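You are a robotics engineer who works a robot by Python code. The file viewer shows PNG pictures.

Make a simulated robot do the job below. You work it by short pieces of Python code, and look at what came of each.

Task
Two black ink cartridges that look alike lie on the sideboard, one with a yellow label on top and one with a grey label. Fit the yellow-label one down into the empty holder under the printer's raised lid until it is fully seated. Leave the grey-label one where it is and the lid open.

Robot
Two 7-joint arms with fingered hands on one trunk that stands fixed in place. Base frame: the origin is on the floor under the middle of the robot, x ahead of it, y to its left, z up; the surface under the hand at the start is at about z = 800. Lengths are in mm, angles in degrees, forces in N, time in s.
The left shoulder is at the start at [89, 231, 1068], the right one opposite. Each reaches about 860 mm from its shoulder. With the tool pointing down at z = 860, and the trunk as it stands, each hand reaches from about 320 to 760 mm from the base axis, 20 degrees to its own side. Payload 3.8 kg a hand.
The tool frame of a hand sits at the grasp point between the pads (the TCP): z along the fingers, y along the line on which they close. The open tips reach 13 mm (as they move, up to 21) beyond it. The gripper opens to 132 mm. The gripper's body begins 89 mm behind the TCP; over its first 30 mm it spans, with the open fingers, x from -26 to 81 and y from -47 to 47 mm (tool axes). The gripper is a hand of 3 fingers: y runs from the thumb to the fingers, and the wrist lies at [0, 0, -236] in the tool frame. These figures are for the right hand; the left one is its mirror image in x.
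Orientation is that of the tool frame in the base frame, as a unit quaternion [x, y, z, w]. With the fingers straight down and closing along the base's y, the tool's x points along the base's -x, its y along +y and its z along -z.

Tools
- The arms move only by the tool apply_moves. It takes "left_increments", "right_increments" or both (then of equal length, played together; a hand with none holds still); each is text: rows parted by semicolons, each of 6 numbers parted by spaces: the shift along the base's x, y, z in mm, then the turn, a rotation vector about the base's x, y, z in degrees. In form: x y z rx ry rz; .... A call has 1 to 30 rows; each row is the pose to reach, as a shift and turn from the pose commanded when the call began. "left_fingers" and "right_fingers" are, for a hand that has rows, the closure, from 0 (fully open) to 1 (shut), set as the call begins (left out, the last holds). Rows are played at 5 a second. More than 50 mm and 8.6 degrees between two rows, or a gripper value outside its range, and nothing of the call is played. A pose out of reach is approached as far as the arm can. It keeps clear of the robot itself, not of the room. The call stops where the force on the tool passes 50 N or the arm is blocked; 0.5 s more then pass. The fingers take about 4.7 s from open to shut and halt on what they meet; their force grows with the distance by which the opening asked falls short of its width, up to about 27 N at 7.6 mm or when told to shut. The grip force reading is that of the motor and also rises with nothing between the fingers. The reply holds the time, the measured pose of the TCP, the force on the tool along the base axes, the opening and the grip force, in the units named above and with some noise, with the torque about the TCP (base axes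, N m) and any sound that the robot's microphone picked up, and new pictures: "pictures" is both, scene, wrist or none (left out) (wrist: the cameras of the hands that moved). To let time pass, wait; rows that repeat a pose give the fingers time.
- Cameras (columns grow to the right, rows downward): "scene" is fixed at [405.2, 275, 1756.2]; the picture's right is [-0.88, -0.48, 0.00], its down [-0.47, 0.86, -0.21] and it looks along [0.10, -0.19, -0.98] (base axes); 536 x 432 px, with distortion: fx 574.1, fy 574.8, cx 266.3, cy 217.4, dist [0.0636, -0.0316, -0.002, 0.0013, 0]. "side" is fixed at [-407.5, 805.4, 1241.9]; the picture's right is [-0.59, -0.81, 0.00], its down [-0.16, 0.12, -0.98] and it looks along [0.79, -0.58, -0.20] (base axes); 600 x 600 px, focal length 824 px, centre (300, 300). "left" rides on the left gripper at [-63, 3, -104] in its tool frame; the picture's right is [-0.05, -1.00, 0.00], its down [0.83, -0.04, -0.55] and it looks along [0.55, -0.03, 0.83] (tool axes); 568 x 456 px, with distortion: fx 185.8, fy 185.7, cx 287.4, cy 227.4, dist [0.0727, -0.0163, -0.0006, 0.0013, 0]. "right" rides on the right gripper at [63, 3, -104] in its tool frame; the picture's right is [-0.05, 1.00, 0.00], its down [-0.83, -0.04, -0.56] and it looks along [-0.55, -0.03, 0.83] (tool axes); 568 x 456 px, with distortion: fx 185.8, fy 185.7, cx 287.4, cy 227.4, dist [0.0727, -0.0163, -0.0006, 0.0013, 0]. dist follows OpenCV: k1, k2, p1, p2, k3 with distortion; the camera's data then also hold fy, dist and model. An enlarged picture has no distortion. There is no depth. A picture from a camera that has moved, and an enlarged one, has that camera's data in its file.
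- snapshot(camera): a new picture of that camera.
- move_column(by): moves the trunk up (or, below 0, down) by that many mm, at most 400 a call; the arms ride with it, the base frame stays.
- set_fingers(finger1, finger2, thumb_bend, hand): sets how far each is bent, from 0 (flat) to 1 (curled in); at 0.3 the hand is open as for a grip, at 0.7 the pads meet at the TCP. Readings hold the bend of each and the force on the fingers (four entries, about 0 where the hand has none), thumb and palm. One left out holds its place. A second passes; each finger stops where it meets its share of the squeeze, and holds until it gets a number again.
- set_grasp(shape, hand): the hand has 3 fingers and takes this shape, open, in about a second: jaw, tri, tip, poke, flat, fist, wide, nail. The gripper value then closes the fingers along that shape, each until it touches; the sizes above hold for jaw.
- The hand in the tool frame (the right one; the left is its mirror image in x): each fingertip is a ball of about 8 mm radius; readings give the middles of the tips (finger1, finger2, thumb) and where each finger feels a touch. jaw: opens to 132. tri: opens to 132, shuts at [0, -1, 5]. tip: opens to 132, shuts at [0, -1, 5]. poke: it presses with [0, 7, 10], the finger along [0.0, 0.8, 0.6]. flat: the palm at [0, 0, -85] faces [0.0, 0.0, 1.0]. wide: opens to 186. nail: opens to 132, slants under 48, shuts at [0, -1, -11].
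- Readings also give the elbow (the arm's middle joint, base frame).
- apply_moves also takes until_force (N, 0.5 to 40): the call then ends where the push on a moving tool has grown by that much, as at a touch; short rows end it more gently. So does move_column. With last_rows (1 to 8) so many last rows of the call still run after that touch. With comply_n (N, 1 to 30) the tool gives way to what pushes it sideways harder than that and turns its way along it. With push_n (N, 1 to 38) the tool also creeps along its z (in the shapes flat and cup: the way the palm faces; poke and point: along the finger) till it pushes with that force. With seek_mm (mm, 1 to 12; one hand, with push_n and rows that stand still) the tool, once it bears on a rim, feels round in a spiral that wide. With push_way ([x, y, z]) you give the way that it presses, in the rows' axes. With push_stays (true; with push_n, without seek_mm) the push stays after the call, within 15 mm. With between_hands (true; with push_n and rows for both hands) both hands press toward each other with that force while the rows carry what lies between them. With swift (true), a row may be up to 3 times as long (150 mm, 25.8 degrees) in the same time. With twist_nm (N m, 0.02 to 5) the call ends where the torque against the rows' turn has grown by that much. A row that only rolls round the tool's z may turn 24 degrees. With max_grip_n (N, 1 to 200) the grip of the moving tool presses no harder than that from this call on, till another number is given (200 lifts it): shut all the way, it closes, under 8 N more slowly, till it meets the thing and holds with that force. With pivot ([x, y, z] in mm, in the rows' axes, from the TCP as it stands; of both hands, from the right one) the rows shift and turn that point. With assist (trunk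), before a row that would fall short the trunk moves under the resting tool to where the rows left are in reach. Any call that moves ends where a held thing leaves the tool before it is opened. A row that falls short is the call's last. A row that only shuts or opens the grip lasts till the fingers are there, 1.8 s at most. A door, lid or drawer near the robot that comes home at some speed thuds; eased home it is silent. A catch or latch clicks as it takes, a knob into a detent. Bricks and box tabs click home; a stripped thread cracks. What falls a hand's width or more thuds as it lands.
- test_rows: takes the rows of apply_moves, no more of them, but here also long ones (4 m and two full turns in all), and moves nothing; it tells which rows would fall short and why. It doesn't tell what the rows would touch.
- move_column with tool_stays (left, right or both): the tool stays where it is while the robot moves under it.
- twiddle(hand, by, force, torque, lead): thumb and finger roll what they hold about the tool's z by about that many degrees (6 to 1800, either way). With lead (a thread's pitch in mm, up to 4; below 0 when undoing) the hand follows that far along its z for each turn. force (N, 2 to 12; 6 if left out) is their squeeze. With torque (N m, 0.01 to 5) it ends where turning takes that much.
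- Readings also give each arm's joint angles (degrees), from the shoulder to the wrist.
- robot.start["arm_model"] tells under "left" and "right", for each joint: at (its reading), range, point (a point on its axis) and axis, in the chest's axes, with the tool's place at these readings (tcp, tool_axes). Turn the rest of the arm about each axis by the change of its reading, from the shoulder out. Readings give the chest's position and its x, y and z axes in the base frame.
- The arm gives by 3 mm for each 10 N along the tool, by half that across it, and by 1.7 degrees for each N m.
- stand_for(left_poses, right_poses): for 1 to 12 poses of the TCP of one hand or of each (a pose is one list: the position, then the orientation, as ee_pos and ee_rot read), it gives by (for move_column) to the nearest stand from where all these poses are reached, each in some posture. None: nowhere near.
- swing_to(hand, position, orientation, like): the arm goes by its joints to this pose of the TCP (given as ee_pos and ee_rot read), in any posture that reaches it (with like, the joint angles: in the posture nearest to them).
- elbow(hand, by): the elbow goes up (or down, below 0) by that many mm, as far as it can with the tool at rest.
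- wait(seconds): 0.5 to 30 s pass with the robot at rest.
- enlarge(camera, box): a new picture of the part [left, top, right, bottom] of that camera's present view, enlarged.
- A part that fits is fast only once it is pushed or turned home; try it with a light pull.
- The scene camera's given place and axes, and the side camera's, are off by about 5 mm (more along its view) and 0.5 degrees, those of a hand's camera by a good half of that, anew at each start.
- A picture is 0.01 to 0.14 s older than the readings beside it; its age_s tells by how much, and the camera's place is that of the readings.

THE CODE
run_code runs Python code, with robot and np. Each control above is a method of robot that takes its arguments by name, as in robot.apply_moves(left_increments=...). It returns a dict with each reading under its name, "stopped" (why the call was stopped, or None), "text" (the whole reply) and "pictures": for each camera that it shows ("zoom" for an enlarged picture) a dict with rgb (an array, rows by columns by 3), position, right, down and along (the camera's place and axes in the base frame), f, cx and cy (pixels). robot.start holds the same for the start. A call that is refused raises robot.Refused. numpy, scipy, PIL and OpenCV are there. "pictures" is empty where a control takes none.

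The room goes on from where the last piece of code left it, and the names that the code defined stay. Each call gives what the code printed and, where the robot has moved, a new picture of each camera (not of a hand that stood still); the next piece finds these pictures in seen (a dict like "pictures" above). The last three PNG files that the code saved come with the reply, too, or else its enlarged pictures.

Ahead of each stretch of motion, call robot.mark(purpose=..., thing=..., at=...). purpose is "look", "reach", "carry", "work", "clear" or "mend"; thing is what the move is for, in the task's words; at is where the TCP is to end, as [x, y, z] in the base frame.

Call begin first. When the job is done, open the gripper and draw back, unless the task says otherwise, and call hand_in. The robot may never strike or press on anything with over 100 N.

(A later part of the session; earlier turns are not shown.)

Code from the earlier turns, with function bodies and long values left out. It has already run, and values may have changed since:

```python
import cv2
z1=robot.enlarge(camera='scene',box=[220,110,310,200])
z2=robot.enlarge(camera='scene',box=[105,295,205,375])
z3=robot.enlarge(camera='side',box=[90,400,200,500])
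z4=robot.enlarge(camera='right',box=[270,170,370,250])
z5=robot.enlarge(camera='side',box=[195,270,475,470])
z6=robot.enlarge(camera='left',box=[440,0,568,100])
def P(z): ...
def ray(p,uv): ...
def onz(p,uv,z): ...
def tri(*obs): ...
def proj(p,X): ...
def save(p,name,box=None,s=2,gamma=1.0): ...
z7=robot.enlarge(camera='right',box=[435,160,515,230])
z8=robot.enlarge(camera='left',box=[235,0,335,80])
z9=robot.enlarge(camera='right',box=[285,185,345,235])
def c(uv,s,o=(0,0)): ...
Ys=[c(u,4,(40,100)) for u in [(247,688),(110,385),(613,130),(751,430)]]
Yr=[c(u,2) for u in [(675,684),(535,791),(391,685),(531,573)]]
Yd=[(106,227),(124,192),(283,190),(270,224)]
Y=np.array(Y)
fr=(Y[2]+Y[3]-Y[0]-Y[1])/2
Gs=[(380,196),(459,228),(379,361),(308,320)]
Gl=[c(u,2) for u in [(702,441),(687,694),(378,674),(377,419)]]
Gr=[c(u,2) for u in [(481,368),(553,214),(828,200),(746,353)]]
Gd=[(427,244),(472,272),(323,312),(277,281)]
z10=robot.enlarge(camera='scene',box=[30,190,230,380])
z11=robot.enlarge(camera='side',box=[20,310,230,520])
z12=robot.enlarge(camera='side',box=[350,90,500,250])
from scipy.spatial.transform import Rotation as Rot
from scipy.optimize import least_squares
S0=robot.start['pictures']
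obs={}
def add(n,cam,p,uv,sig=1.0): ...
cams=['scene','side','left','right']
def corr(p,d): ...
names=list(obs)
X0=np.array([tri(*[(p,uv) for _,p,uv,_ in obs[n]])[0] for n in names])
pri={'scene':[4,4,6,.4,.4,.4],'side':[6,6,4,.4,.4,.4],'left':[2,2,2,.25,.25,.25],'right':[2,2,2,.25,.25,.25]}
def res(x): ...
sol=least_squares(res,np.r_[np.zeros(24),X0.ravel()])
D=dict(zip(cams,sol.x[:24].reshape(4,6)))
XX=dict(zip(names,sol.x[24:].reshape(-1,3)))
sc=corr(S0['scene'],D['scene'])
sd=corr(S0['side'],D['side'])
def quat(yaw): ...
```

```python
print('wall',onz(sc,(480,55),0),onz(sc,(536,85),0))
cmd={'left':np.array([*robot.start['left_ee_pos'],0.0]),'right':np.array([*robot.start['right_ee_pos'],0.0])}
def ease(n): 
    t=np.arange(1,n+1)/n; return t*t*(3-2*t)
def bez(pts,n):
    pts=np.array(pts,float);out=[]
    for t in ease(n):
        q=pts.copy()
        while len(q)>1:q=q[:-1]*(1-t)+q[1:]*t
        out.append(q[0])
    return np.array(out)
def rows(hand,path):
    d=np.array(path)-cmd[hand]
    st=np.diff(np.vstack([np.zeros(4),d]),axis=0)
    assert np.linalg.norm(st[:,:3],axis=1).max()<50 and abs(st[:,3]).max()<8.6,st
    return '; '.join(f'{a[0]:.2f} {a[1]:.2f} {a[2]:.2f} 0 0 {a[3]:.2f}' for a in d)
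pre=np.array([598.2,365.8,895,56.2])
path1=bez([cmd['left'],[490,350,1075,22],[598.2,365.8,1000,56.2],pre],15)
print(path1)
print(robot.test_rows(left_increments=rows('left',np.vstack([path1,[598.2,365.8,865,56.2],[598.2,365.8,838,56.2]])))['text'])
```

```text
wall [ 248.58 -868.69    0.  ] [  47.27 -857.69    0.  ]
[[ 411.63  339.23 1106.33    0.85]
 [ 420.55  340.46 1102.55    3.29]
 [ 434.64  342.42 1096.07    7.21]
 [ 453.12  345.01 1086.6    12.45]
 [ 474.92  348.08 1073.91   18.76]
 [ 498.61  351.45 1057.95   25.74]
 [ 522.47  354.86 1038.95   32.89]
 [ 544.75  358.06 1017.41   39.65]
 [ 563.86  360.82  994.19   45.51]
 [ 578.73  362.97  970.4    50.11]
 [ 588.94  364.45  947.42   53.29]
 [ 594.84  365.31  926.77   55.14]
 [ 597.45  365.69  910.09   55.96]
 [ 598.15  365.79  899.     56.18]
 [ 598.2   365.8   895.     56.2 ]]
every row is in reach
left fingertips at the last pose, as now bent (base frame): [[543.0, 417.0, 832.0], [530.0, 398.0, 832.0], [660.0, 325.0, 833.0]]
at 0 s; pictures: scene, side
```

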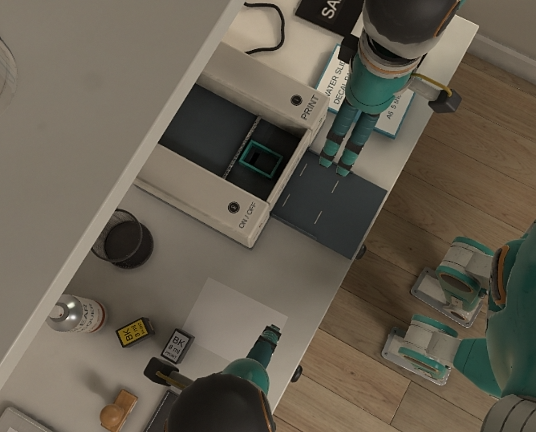

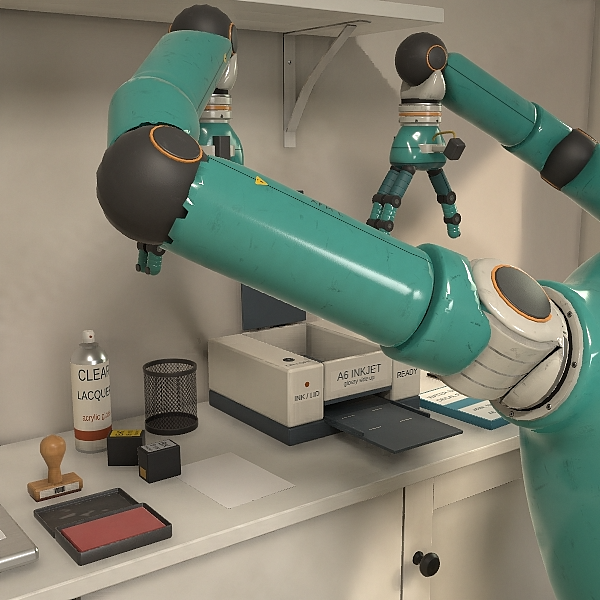

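```python
def show(r,hand='left'):
    print('stopped:',r['stopped'])
    print('\n'.join(l for l in r['text'].split('\n') if not l.startswith('right_' if hand=='left' else '###')))
robot.mark(purpose='reach',thing='yellow-label ink cartridge',at=[598.2,365.8,838])
r=robot.apply_moves(left_increments=rows('left',path1),left_fingers=0.6)
cmd['left']=path1[-1].copy()
show(r);r1=r
z13=robot.enlarge(camera='left',box=[220,120,360,260])
save(P(z13),'a.png',None,2,0.7)
```

```text
stopped: None
time: 3.5
left_ee_pos: [599.3, 366.1, 892.3]
left_ee_rot: [-0.47, 0.883, -0.001, -0.002]
left_ft_force: [0.2, 0.6, 0.4]
left_wrist_torque: [0.01, -0.02, 0.04]
left_grip_width: 51.4
left_gripper_force: 0.1
left_shape: jaw
left_bend: [0.54, 0.54, 0.54]
left_finger forces: [0.0, 0.0, 0.0, 0.0, 0.0, 0.1]
left_fingertips: [[-11.1, 34.0, 5.9], [11.7, 33.8, 5.6], [-0.2, -34.3, 3.6]]
left_joint angles: [128.7, 77.5, -100.1, 75.4, -70.5, 84.5, -11.6]
left_elbow: [310.8, 453.0, 1147.3]
left joints allow a turn about the tool's z of: [160.0, -190.0]
trunk travel left (down, up): [-349.0, 133.0]
chest position: [46.9, 0.0, 1048.8]
chest axes: [[0.8734, 0.0, -0.4871], [0.0, 1.0, 0.0], [0.4871, 0.0, 0.8734]]
at 4 s; pictures: scene, left, side, a.png
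```

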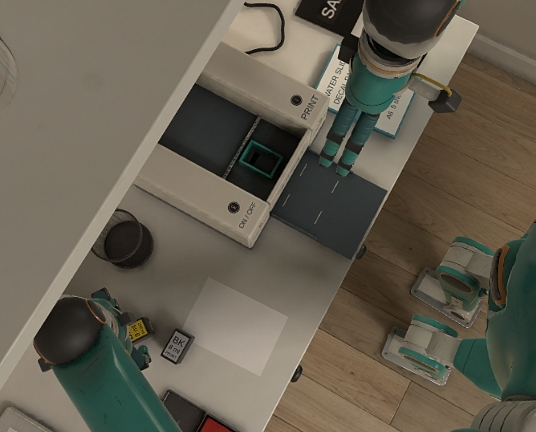

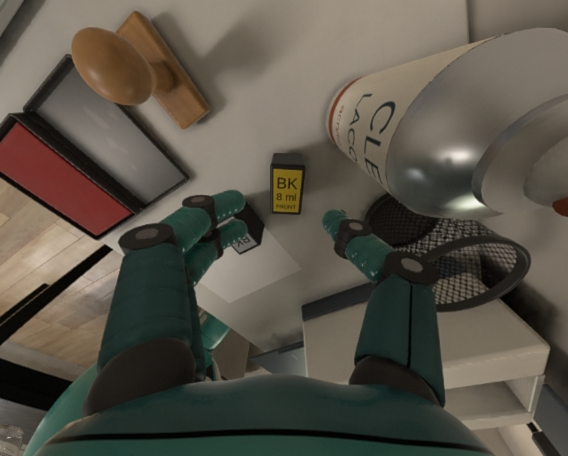

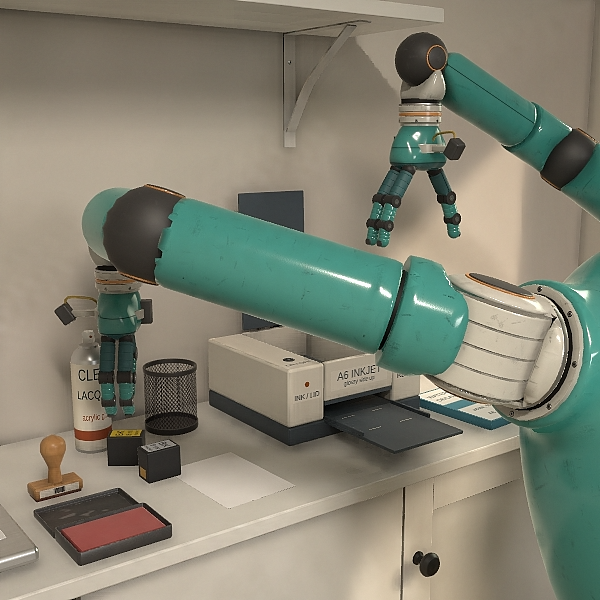

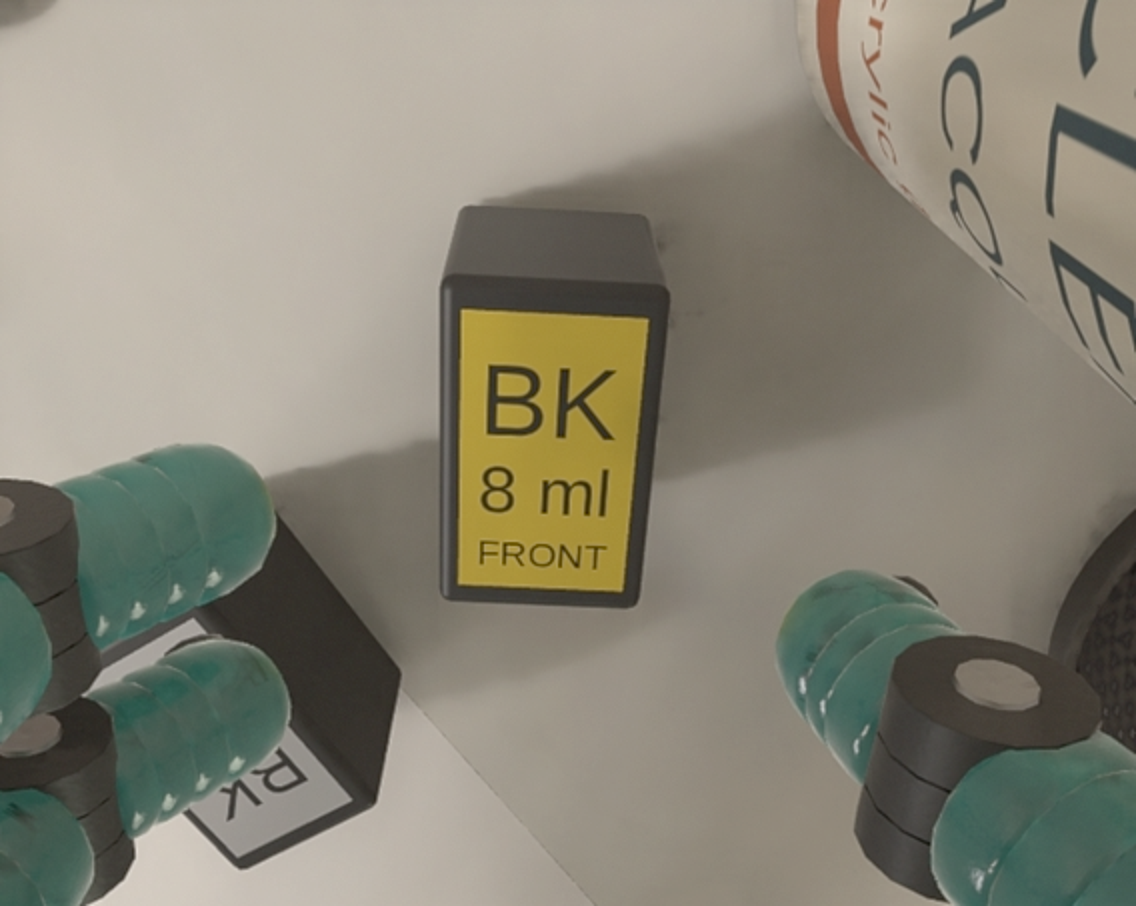

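```python
def B(p): return np.array([p['right'],p['down'],p['along']]).T
def corrL(p):
    M=B(p)@B(S0['left']).T
    return corr(p,np.r_[M@D['left'][:3],M@D['left'][3:]])
def label(p):
    h=cv2.cvtColor(p['rgb'],cv2.COLOR_RGB2HSV)
    m=((h[...,0]>20)&(h[...,0]<35)&(h[...,1]>150)&(h[...,2]>70)).astype(np.uint8)
    cs=cv2.findContours(m,cv2.RETR_EXTERNAL,cv2.CHAIN_APPROX_NONE)[0]
    k=max(cs,key=cv2.contourArea)
    return cv2.approxPolyDP(cv2.convexHull(k),6,True)[:,0]
Yl=[c(u,2) for u in [(461,308),(649,318),(623,592),(457,585)]]
print(label(P(z13)),Yl)
for p in (P(z13),corrL(P(z13))):
    Q=np.array([onz(p,u,841) for u in Yl]);fr=(Q[0]+Q[1]-Q[2]-Q[3])/2
    print(p['position'],Q.mean(0),np.degrees(np.arctan2(fr[1],fr[0])),np.linalg.norm(fr),np.linalg.norm(Q[0]-Q[1]),np.linalg.norm(Q[2]-Q[3]))
    tips=np.array(r['left_ee_pos'])+Rot.from_quat(r['left_ee_rot']).apply(r['left_fingertips'])
    print(proj(p,tips)*2)
print(z13['text'])
z14=robot.enlarge(camera='side',box=[40,280,230,470])
print(proj(corr(P(z14),D['side']),tips)*1.5)
save(P(z14),'a.png',None,1.5,0.8)
```

```text
[[232 154]
 [322 159]
 [311 294]
 [230 292]] [(230.25, 153.75), (324.25, 158.75), (311.25, 295.75), (228.25, 292.25)]
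[630.3 420.9 995.8] [595.83 364.24 841.  ] 56.02926112790505 39.71185524190922 23.766578907567872 23.979479156905775
[[222.33 490.35]
 [244.03 687.77]
 [900.83 630.39]]
[631.46 422.19 996.83] [597.31 365.35 841.  ] 56.05186249038019 39.89077250492916 23.908369916602933 24.106729219676566
[[221.12 505.09]
 [242.44 698.78]
 [889.84 642.07]]
3.29 times; it has an f, cx and cy of its own
[[336.52 613.77]
 [419.08 611.02]
 [416.52 529.87]]
at 4 s; pictures: a.png
```

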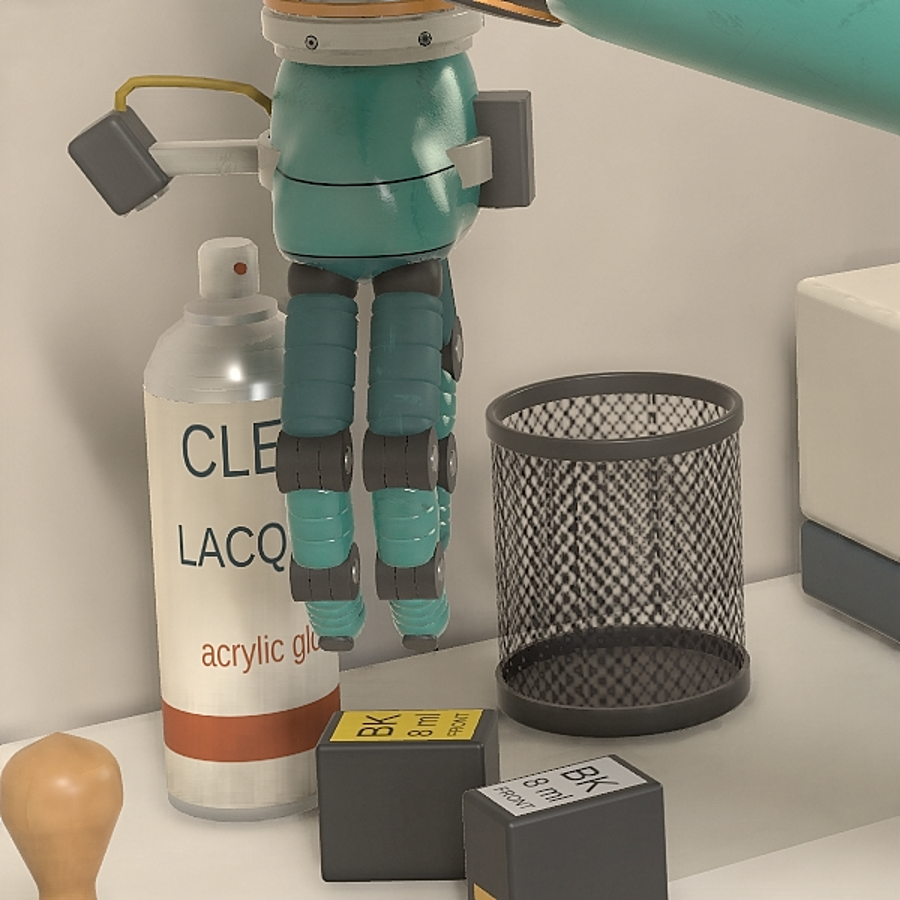

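```python
cmd['left']=np.array([599.1,366.0,892.3,56.1])
g=np.array([597.7,365.5,835.5,56.1])
robot.mark(purpose='reach',thing='yellow-label ink cartridge',at=list(g[:3]))
path=bez([cmd['left'],g],6)
r=robot.apply_moves(left_increments=rows('left',path));cmd['left']=g.copy()
show(r)
if r['stopped'] is None and np.linalg.norm(r['left_ft_force'])<3 and np.linalg.norm(np.array(r['left_ee_pos'])-g[:3])<3:
    r=robot.apply_moves(left_increments='0 0 0 0 0 0',left_fingers=1.0)
    show(r)
r2=r
z15=robot.enlarge(camera='left',box=[220,150,360,290])
save(P(z15),'a.png',None,2,0.7)
z16=robot.enlarge(camera='side',box=[80,385,190,495])
save(P(z16),'b.png',None,1.5,0.7)
```

```text
stopped: None
time: 5.0
left_ee_pos: [595.7, 367.1, 835.8]
left_ee_rot: [-0.47, 0.883, -0.001, -0.002]
left_ft_force: [-0.7, 0.1, 0.0]
left_wrist_torque: [0.02, 0.03, -0.01]
left_grip_width: 51.4
left_gripper_force: 0.0
left_shape: jaw
left_bend: [0.54, 0.54, 0.54]
left_finger forces: [0.0, 0.0, 0.0, 0.1, 0.0, 0.0]
left_fingertips: [[-11.1, 34.0, 5.9], [11.7, 33.8, 5.6], [-0.2, -34.3, 3.6]]
left_joint angles: [124.8, 77.2, -103.6, 77.9, -70.9, 76.8, -10.9]
left_elbow: [316.3, 456.9, 1128.7]
left joints allow a turn about the tool's z of: [160.0, -190.0]
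trunk travel left (down, up): [-349.0, 133.0]
chest position: [47.3, 0.4, 1046.5]
chest axes: [[0.8725, 0.0, -0.4886], [0.0, 1.0, 0.0], [0.4886, 0.0, 0.8725]]
stopped: None
time: 6.7
left_ee_pos: [595.6, 367.1, 835.8]
left_ee_rot: [-0.47, 0.883, -0.001, -0.002]
left_ft_force: [0.1, -0.3, 0.4]
left_mean force: [0.01, -0.07, 0.02]
left_wrist_torque: [0.02, 0.03, 0.01]
left_grip_width: 25.0
left_gripper_force: 27.5
left_shape: jaw
left_bend: [0.62, 0.62, 0.63]
left_finger forces: [12.9, 12.9, 0.0, 0.0, 25.6, 0.0]
left_fingertips: [[-11.6, 20.7, 5.4], [12.2, 20.9, 4.8], [0.0, -19.6, 4.3]]
left_touch: [[-12.2, 16.0, 5.9], [12.2, 16.0, 3.9], [0.0, -14.1, 3.9]]
left_joint angles: [124.8, 77.2, -103.6, 77.9, -70.9, 76.8, -10.9]
left_elbow: [316.3, 456.9, 1128.7]
left joints allow a turn about the tool's z of: [160.0, -190.0]
trunk travel left (down, up): [-349.0, 133.0]
chest position: [47.2, 0.4, 1046.5]
chest axes: [[0.8725, 0.0, -0.4886], [0.0, 1.0, 0.0], [0.4886, 0.0, 0.8725]]
at 7 s; pictures: scene, left, side, a.png, b.png
```

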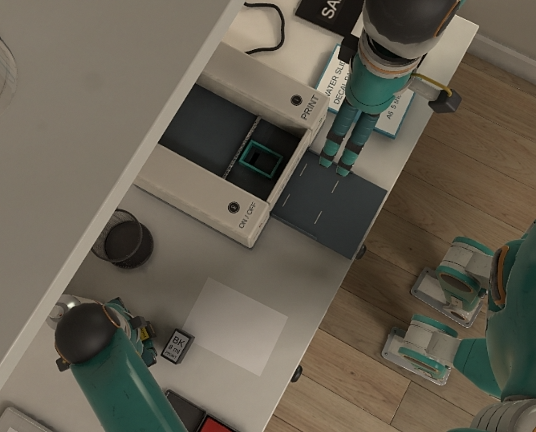

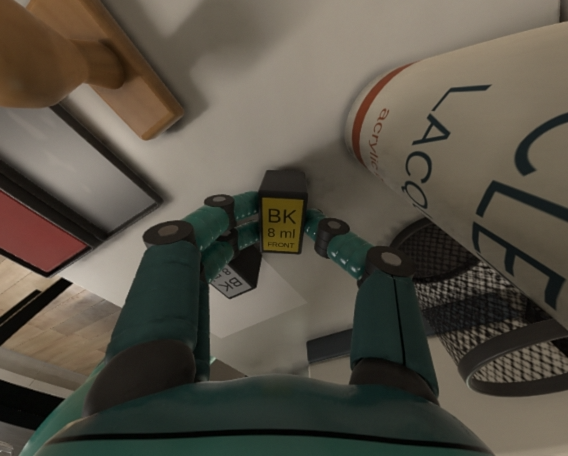

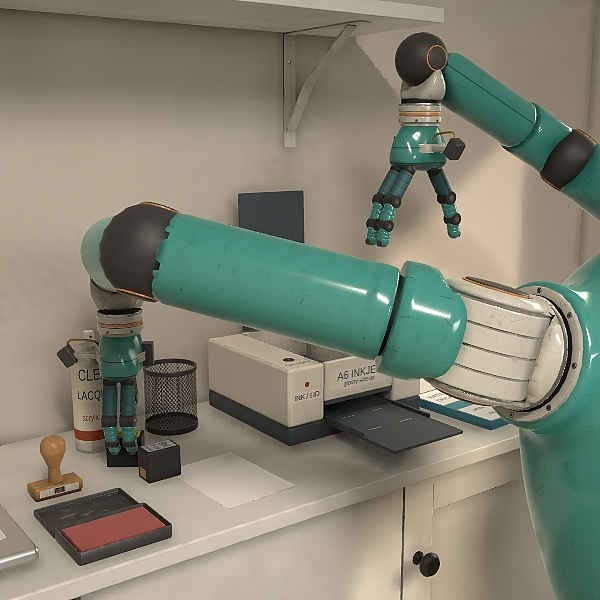

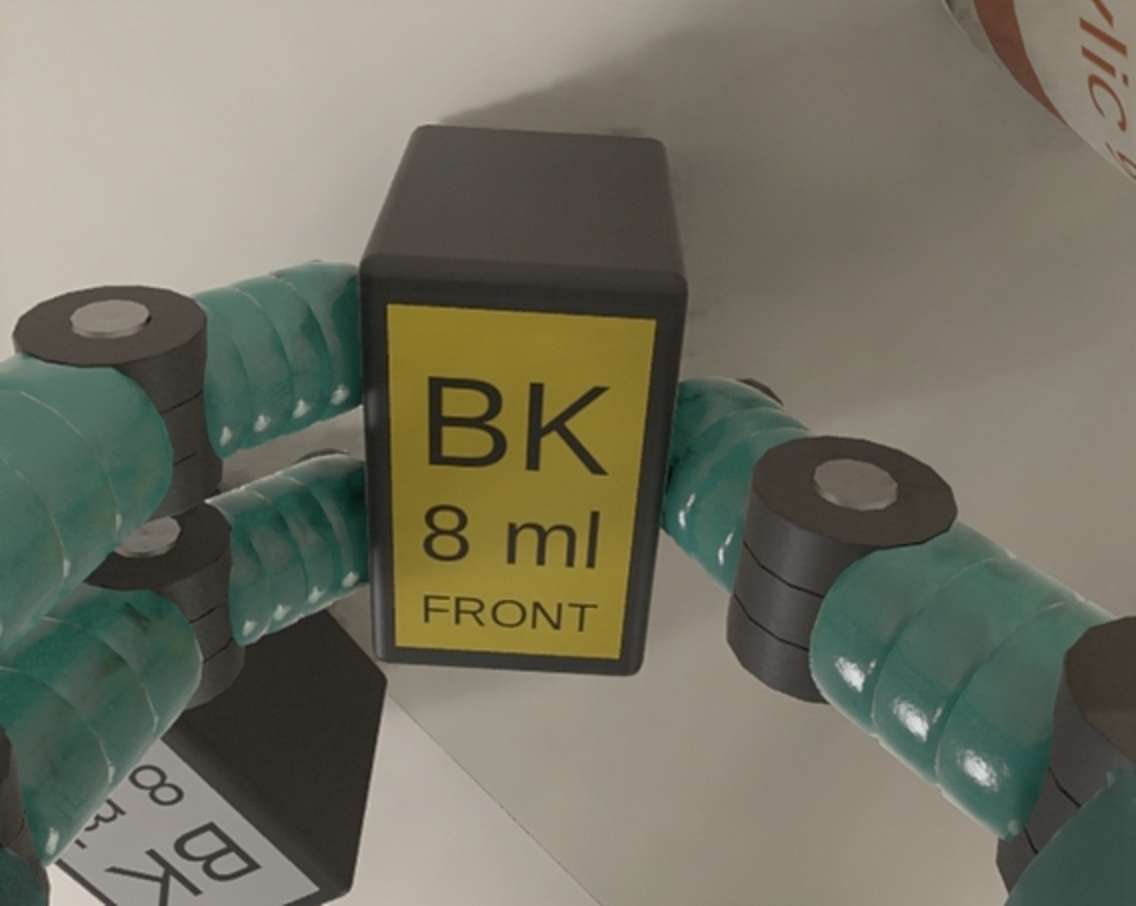

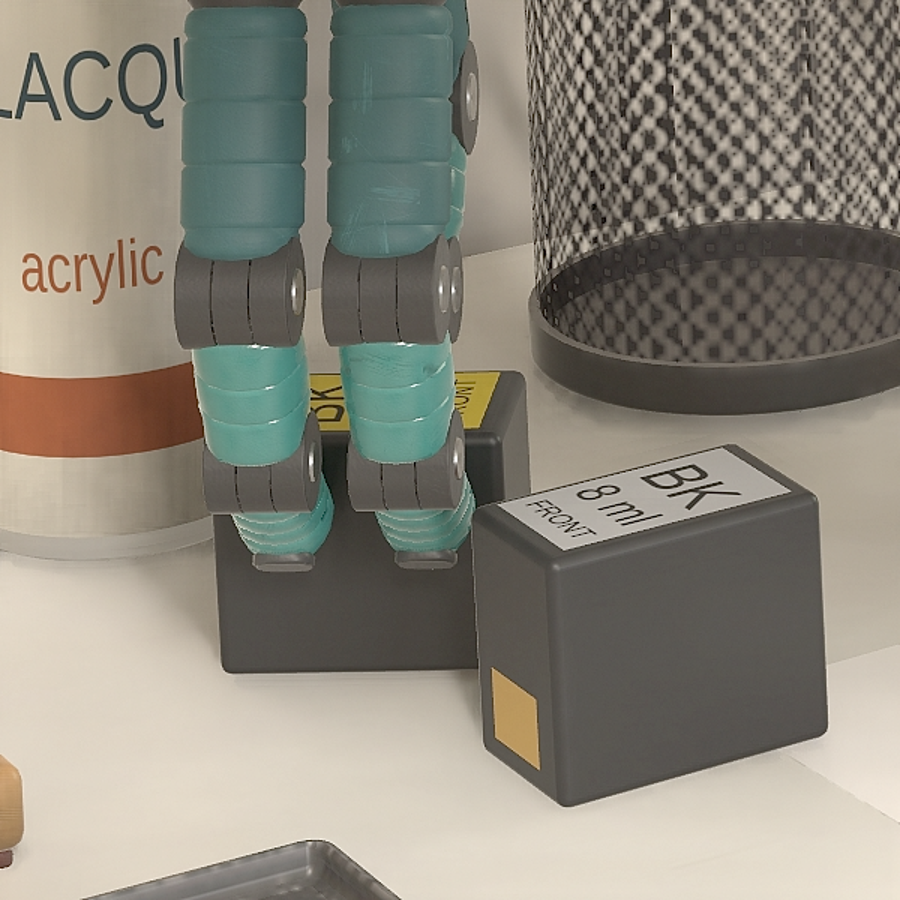

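```python
Yl2=[c(u,2) for u in [(386,303),(656,320),(621,659),(396,647)]]
p=corrL(P(z15));Q=np.array([onz(p,u,841) for u in Yl2]);fr=(Q[0]+Q[1]-Q[2]-Q[3])/2
print(Q.mean(0),np.degrees(np.arctan2(fr[1],fr[0])),np.linalg.norm(fr),np.linalg.norm(Q[0]-Q[1]),np.linalg.norm(Q[2]-Q[3]))
Rt=Rot.from_quat(r2['left_ee_rot']);off=Rt.inv().apply(Q.mean(0)-r2['left_ee_pos']);print('label centre in tool',off)
cmd['left']=np.array([596.5,366.5,836,56.1])
above=np.array([555.3,29.6,938,0.2])
path2=bez([cmd['left'],[596.5,366.5,975,56.1],[575,340,1030,45],[555.3,40,1050,0.2],[555.3,29.6,1040,0.2],above],20)
print(path2)
rp=bez([cmd['right'],cmd['right']+[-30,-110,0,0]],12);rp=np.vstack([rp,np.tile(rp[-1],(8,1))])
print(robot.test_rows(left_increments=rows('left',np.vstack([path2,above-[0,0,45,0]])),right_increments=rows('right',np.vstack([rp,rp[-1]])))['text'])
print(robot.test_rows(left_increments=rows('left',np.vstack([path2,above-[0,0,45,0]])))['text'])
```

```text
[590.55 366.53 841.  ] 56.29432379373871 40.65123849970792 24.470153600276756 24.57363437809819
label centre in tool [ 3.32  3.87 -5.18]
[[ 596.49  366.49  840.99   56.09]
 [ 596.34  366.24  854.81   56.01]
 [ 595.76  365.02  875.23   55.65]
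 [ 594.43  361.31  899.72   54.7 ]
 [ 592.12  352.87  925.82   52.81]
 [ 588.74  337.28  951.38   49.64]
 [ 584.42  312.81  974.67   45.02]
 [ 579.43  279.19  994.43   39.04]
 [ 574.21  238.11 1009.81   32.06]
 [ 569.18  193.02 1020.28   24.68]
 [ 564.75  148.37 1025.55   17.61]
 [ 561.18  108.53 1025.55   11.49]
 [ 558.58   76.7  1020.46    6.73]
 [ 556.89   54.2  1010.77    3.48]
 [ 555.94   40.43  997.39    1.56]
 [ 555.5    33.39  981.75    0.63]
 [ 555.34   30.55  965.72    0.29]
 [ 555.3    29.74  951.57    0.21]
 [ 555.3    29.61  941.65    0.2 ]
 [ 555.3    29.6   938.      0.2 ]]
every row is in reach
left fingertips at the last pose, as now bent (base frame): [[567.0, 50.0, 889.0], [543.0, 50.0, 889.0], [555.0, 9.0, 890.0]]
right fingertips at the last pose, as now bent (base frame): [[397.0, -53.0, 1100.0], [421.0, -53.0, 1100.0], [409.0, -202.0, 1101.0]]
every row is in reach
left fingertips at the last pose, as now bent (base frame): [[567.0, 50.0, 889.0], [543.0, 50.0, 889.0], [555.0, 9.0, 890.0]]
at 7 s; pictures: scene, side
```

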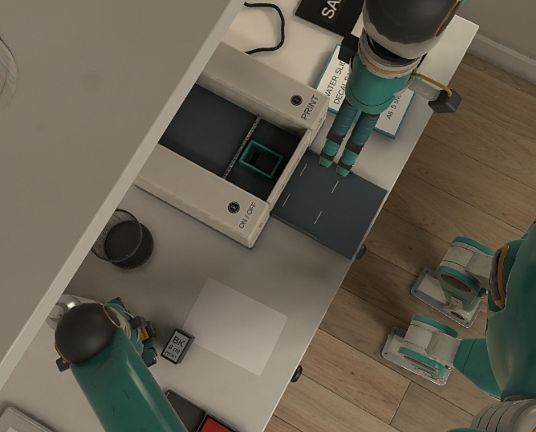

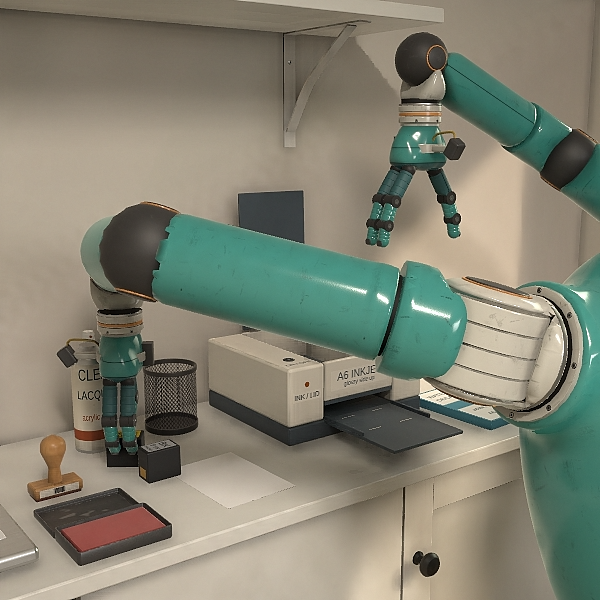

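```python
for rr,p in ((robot.start,S0['left']),(r1,P(z13)),(r2,P(z15))):
    Rt=Rot.from_quat(rr['left_ee_rot'])
    print(p['position'],Rt.inv().apply(p['position']-rr['left_ee_pos']),(Rt.inv().as_matrix()@B(p)).T.round(4).tolist())
LP=np.array([[20,12,0],[20,-12,0],[-20,-12,0],[-20,12,0]],float)
def pose(p,uv,x0,model=LP):
    f=lambda x:(proj(p,Rot.from_euler('xyz',x[3:],degrees=True).apply(model)+x[:3])-np.array(uv)).ravel()
    s=least_squares(f,x0);return s.x,np.abs(s.fun).max()
print(pose(corrL(P(z13)),Yl,[598,365,841,0,0,56]))
print(pose(corrL(P(z15)),Yl2,[598,365,841,0,0,56]))
print(proj(corr(P(z16),D['side']),np.array([XX[f'Y{i}'] for i in range(4)]+[XX['G0']]))*1.5)
tips=np.array(r2['left_ee_pos'])+Rot.from_quat(r2['left_ee_rot']).apply(r2['left_fingertips'])
print(proj(corr(P(z16),D['side']),tips)*1.5, proj(corrL(P(z15)),tips)*2)
z17=robot.enlarge(camera='right',box=[435,160,515,230])
save(P(z17),'a.png',None,2,0.7)
z18=robot.enlarge(camera='scene',box=[105,295,205,375])
save(P(z18),'b.png',None,2,0.7)
```

```text
[ 471.   341.6 1210.4] [ -62.5     3.01 -102.79] [[-0.0514, -0.9987, -0.0018], [0.8308, -0.0417, -0.5551], [0.5543, -0.03, 0.8317]]
[630.3 420.9 995.8] [ -62.31    4.9  -103.78] [[-0.053, -0.9986, -0.0019], [0.8311, -0.0432, -0.5545], [0.5536, -0.0309, 0.8322]]
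[626.8 421.2 940.8] [ -61.83    4.34 -105.28] [[-0.0519, -0.9986, -0.0027], [0.8312, -0.0417, -0.5544], [0.5536, -0.0311, 0.8322]]
(array([597.27, 365.24, 840.76,   0.21,  -0.11,  56.05]), np.float64(0.2741752207863897))
(array([591.25, 367.68, 843.03,  -2.06,  -0.36,  56.28]), np.float64(0.34035732566016463))
[[241.25 421.78]
 [267.95 369.85]
 [507.07 367.11]
 [486.3  417.3 ]
 [722.19 447.34]]
[[285.46 507.05]
 [431.03 501.18]
 [397.07 411.35]] [[353.17 307.92]
 [358.83 508.72]
 [739.72 431.12]]
at 7 s; pictures: a.png, b.png
```

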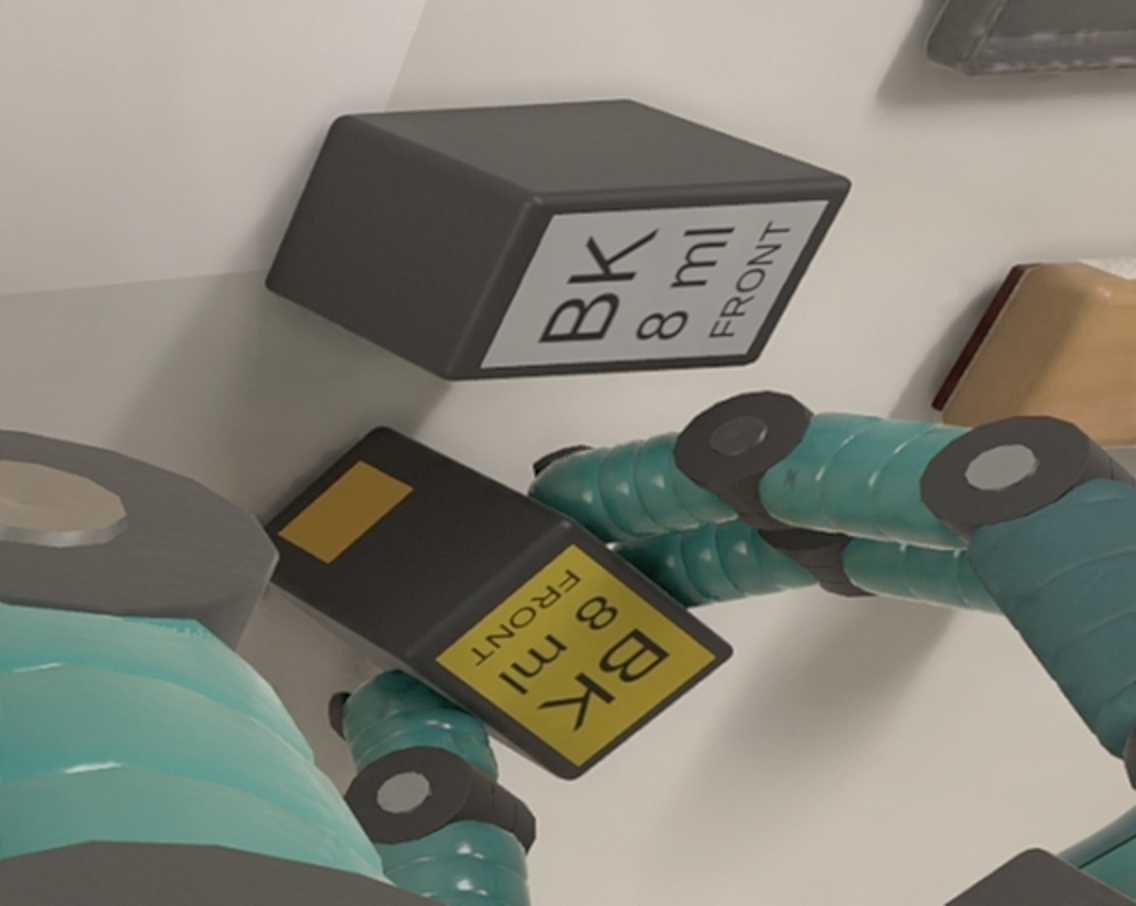

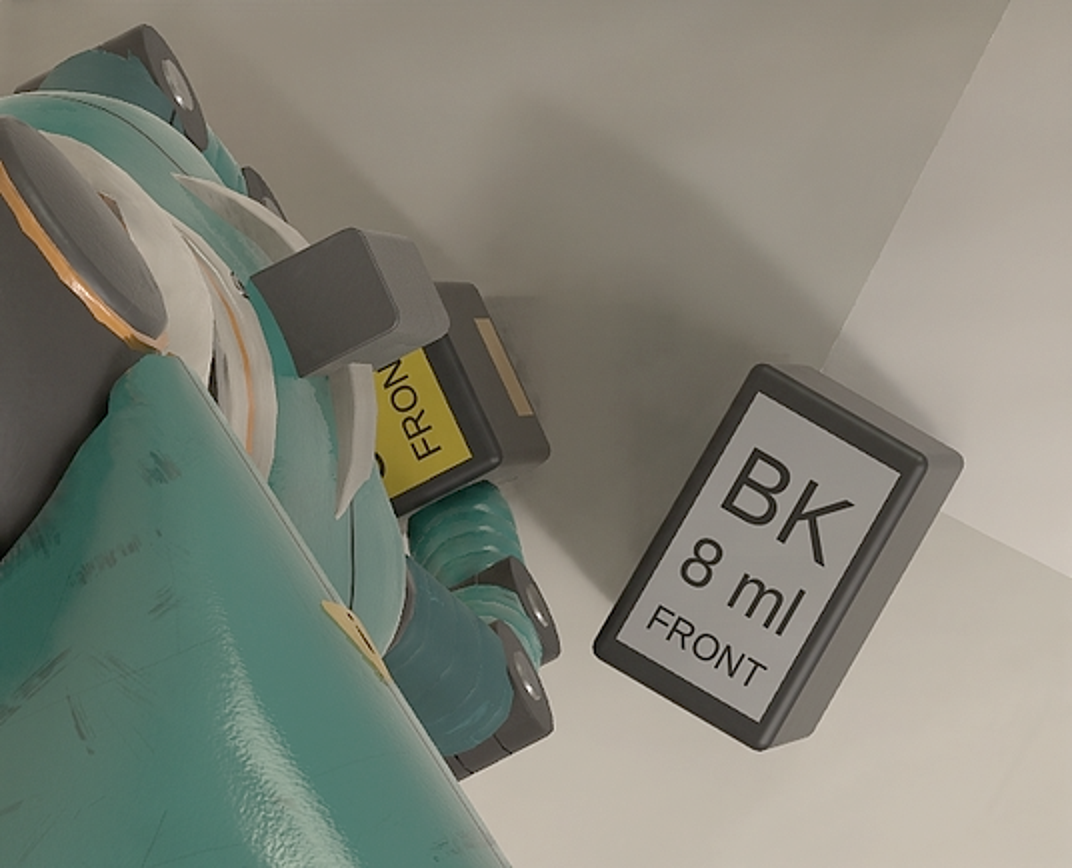

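```python
above=np.array([556.0,29.2,932,0.0])
path2=bez([cmd['left'],[596.5,366.5,970,56.1],[575,340,1015,45],[556,40,1035,0],[556,29.2,1030,0],above],20)
robot.mark(purpose='carry',thing='yellow-label ink cartridge',at=[556,29.2,895])
r=robot.apply_moves(left_increments=rows('left',path2),right_increments=rows('right',rp))
cmd['left']=above.copy();cmd['right']=rp[-1].copy()
show(r,'both');r3=r
z19=robot.enlarge(camera='left',box=[220,125,360,275])
save(P(z19),'a.png',None,2,0.6)
pr=robot.snapshot(camera='right')['pictures']['right'];u,v=proj(pr,[556,30,900])[0]
z20=robot.enlarge(camera='right',box=[int(u-40),int(v-35),int(u+40),int(v+35)])
save(P(z20),'b.png',None,2,0.6)
z21=robot.enlarge(camera='scene',box=[220,110,310,200])
save(P(z21),'c.png',None,2,0.6)
```

```text
stopped: None
time: 11.0
left_ee_pos: [555.0, 28.2, 932.2]
left_ee_rot: [-0.002, 1.0, 0.0, 0.0]
left_ft_force: [-0.2, -0.2, -0.9]
left_wrist_torque: [-0.03, 0.02, 0.02]
left_grip_width: 25.0
left_gripper_force: 26.7
left_shape: jaw
left_bend: [0.62, 0.62, 0.63]
left_finger forces: [12.9, 12.9, 0.0, 0.1, 25.8, 0.0]
left_fingertips: [[-11.6, 20.7, 5.4], [12.2, 20.9, 4.8], [0.0, -19.6, 4.3]]
left_touch: [[-12.3, 16.3, 4.5], [12.0, 15.8, 4.5], [0.3, -14.1, 4.0]]
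left_joint angles: [136.8, 43.6, -91.1, 78.7, -67.6, 86.9, -27.5]
left_elbow: [397.9, 279.3, 1171.1]
right_ee_pos: [409.0, -126.1, 1105.3]
right_ee_rot: [0.001, 1.0, 0.001, 0.0]
right_ft_force: [-0.4, 0.6, 0.5]
right_wrist_torque: [-0.03, -0.04, 0.05]
right_grip_width: 132.2
right_gripper_force: 0.1
right_shape: jaw
right_bend: [0.3, 0.3, 0.3]
right_finger forces: [0.0, 0.0, 0.1, 0.0, 0.0, 0.0]
right_fingertips: [[12.2, 74.3, 5.6], [-12.4, 74.2, 4.9], [0.3, -74.9, 3.8]]
right_joint angles: [146.4, 66.5, -70.6, 102.5, 125.9, -108.7, -13.6]
right_elbow: [320.4, -390.8, 1228.3]
left joints allow a turn about the tool's z of: [140.0, -220.0]
right joints allow a turn about the tool's z of: [190.0, -160.0]
trunk travel left (down, up): [-349.0, 133.0]
chest position: [47.6, -0.3, 1048.4]
chest axes: [[0.8733, 0.0, -0.4873], [0.0, 1.0, 0.0], [0.4873, 0.0, 0.8733]]
at 11 s; pictures: scene, right, left, side, a.png, b.png, c.png
```

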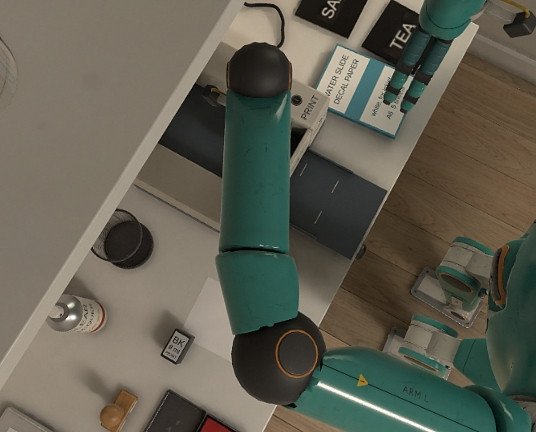

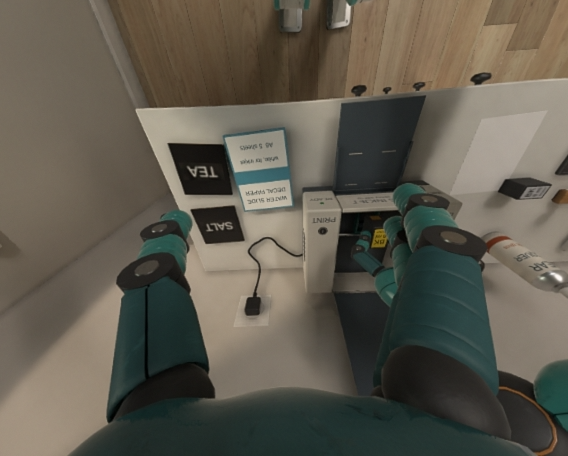

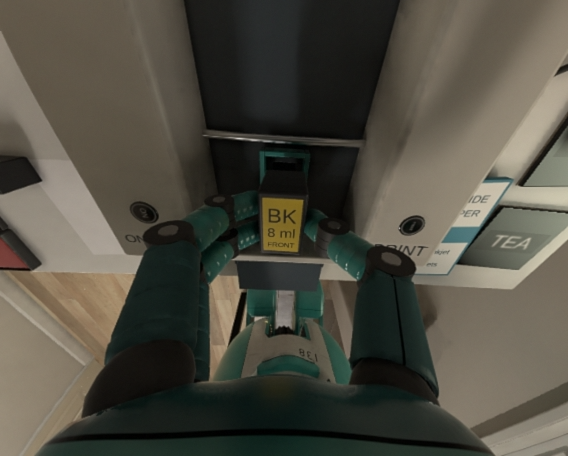

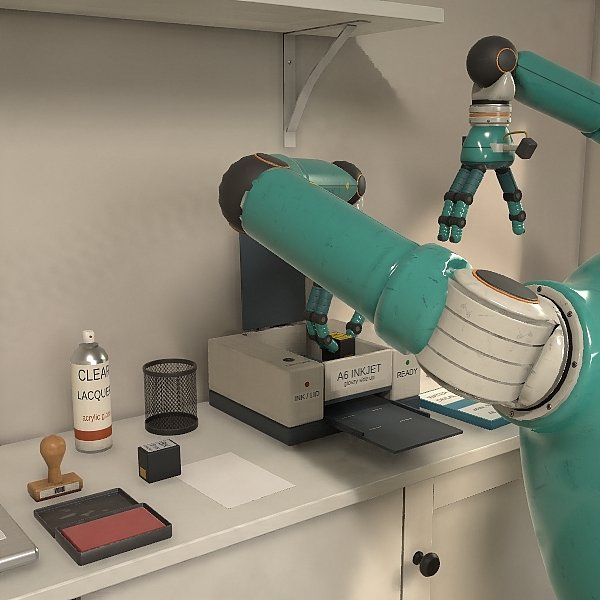

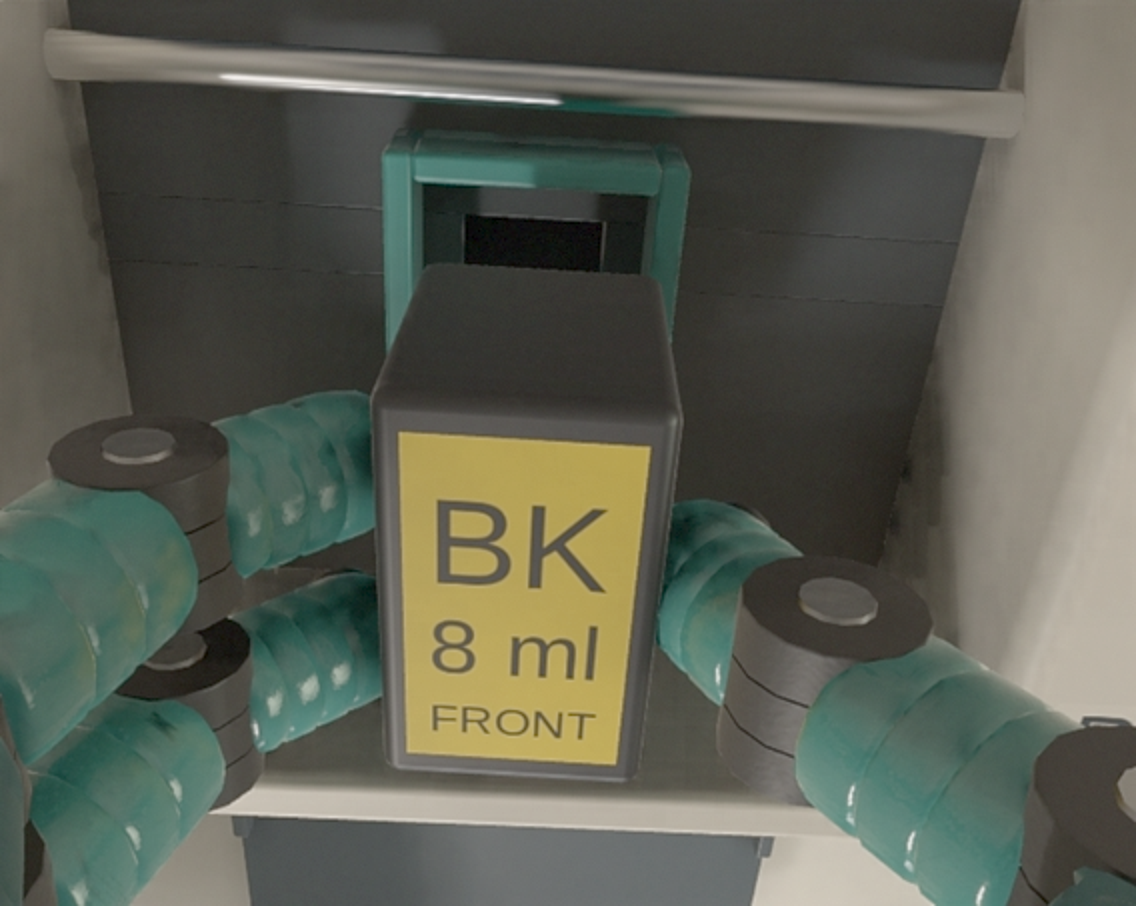

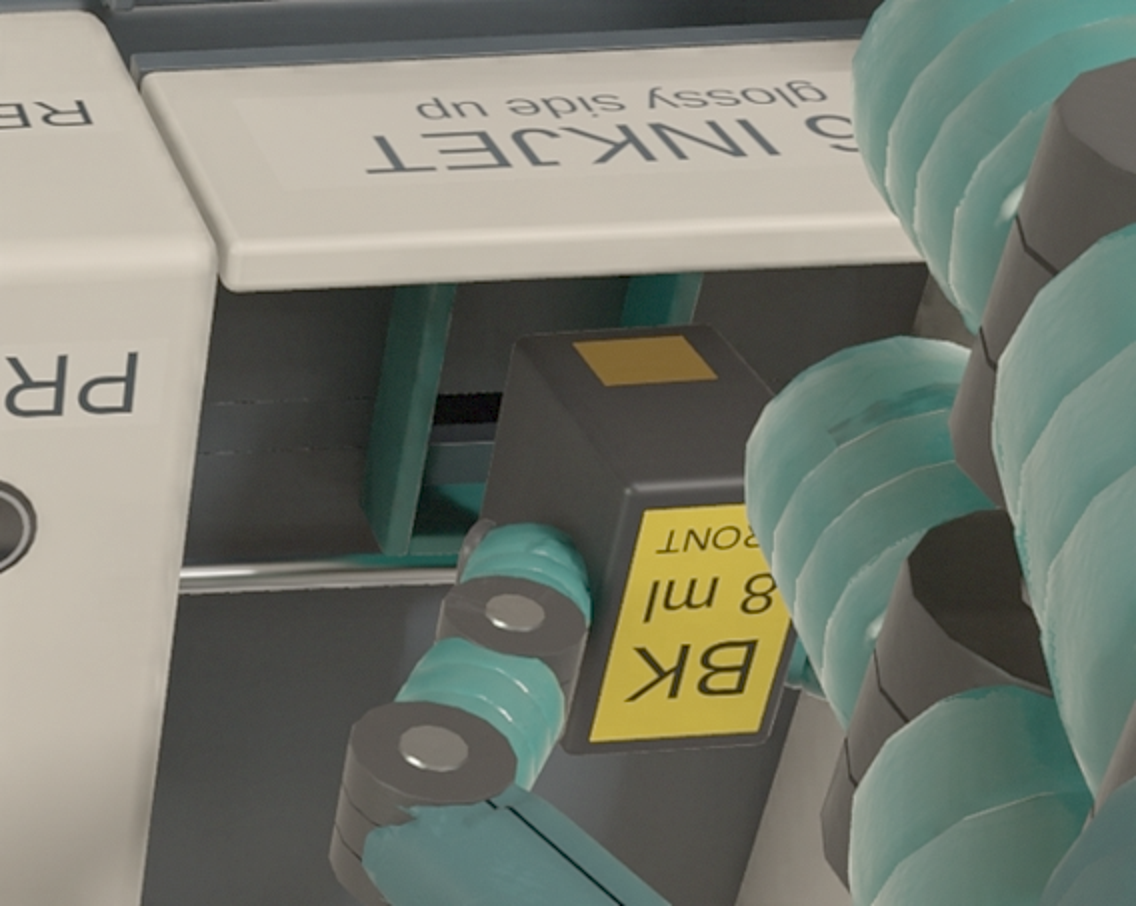

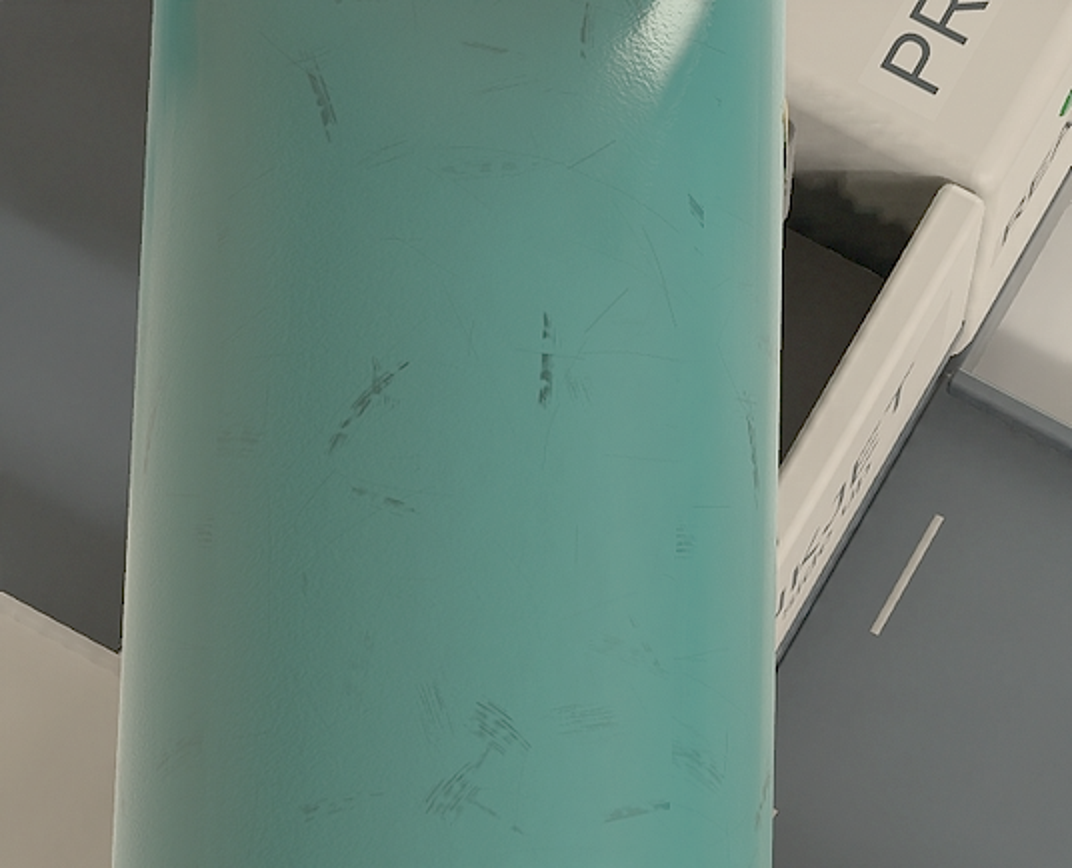

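```python
p=corrL(P(z13));x13,_=pose(p,Yl,[598,365,841,0,0,56])
R13=Rot.from_euler('z',x13[5],degrees=True)
for uv,z in [((441,273),839.8),((671,284),839.8),((638,608),839.8),((440,599),839.8),((461,205),800),((649,214),800)]:
    print(R13.inv().apply(onz(p,c(uv,2),z)-x13[:3]))
BB=np.array([R13.inv().apply(onz(p,c(uv,2),800)-x13[:3]) for uv in [(461,205),(649,214)]])
p=corrL(P(z19))
uv=[c(u,2) for u in [(398,432),(651,447),(616,765),(406,753),(425,264),(659,277)]]
print(p['position'])
print(pose(p,uv[:4],[555,30,938,0,0,0]))
xc,e=pose(p,uv,[555,30,938,0,0,0],np.vstack([LP,BB]));print(xc,e)
print('bottom',xc[:3]+Rot.from_euler('xyz',xc[3:],degrees=True).apply([0,0,-42]))
print('slot',onz(p,c((463,214),2),858.4),onz(p,c((606,221),2),858.4))
print('rim',onz(p,c((383,149),2),874.3),onz(p,c((691,166),2),874.3))
print('seam',onz(p,c((105,195),2),858.4),onz(p,c((955,241),2),858.4))
q=corr(P(z20),D['right'])
print('right cam: label',[onz(q,c(u,2),xc[2]) for u in [(761,732),(589,742),(644,509)]])
print('right cam: rim BR',onz(q,c((381,556),2),874.3),'slot',onz(q,c((438,394),2),858.4))
print('tri',[tri((q,c(u,2)),(p,w)) for u,w in zip([(761,732),(589,742),(644,509)],uv)],tri((q,c((381,556),2)),(p,c((691,166),2))))
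```

```text
[23.95 14.6  -0.96]
[ 24.12 -14.41  -0.96]
[-23.03 -14.6   -0.96]
[-23.01  14.61  -0.96]
[ 23.56  14.41 -40.76]
[ 23.77 -14.42 -40.76]
[ 620.42   31.07 1037.03]
(array([554.2 ,  30.64, 937.97,  -1.67,  -0.33,   0.29]), np.float64(0.0908297625645389))
[554.06  30.64 937.74  -1.81  -0.08   0.29] 0.17808012892965053
bottom [554.12  29.32 895.77]
slot [573.94  41.51 858.4 ] [574.15  19.64 858.4 ]
rim [586.    51.46 874.3 ] [586.21   9.73 874.3 ]
seam [573.66  95.52 858.4 ] [574.21 -34.57 858.4 ]
right cam: label [array([573.72,  44.  , 937.74]), array([574.29,  19.8 , 937.74]), array([533.93,  19.51, 937.74])]
right cam: rim BR [585.83  10.59 874.3 ] slot [564.22  21.72 858.4 ]
tri [(array([573.8,  43.3, 937.7]), [0.6, 0.6]), (array([574. ,  19.1, 938.3]), [0.4, 0.4]), (array([533.8,  18.9, 938. ]), [0.5, 0.5])] (array([586. ,  10.1, 874.4]), [0.5, 0.5])
at 11 s; pictures: none, as the robot has not moved
```

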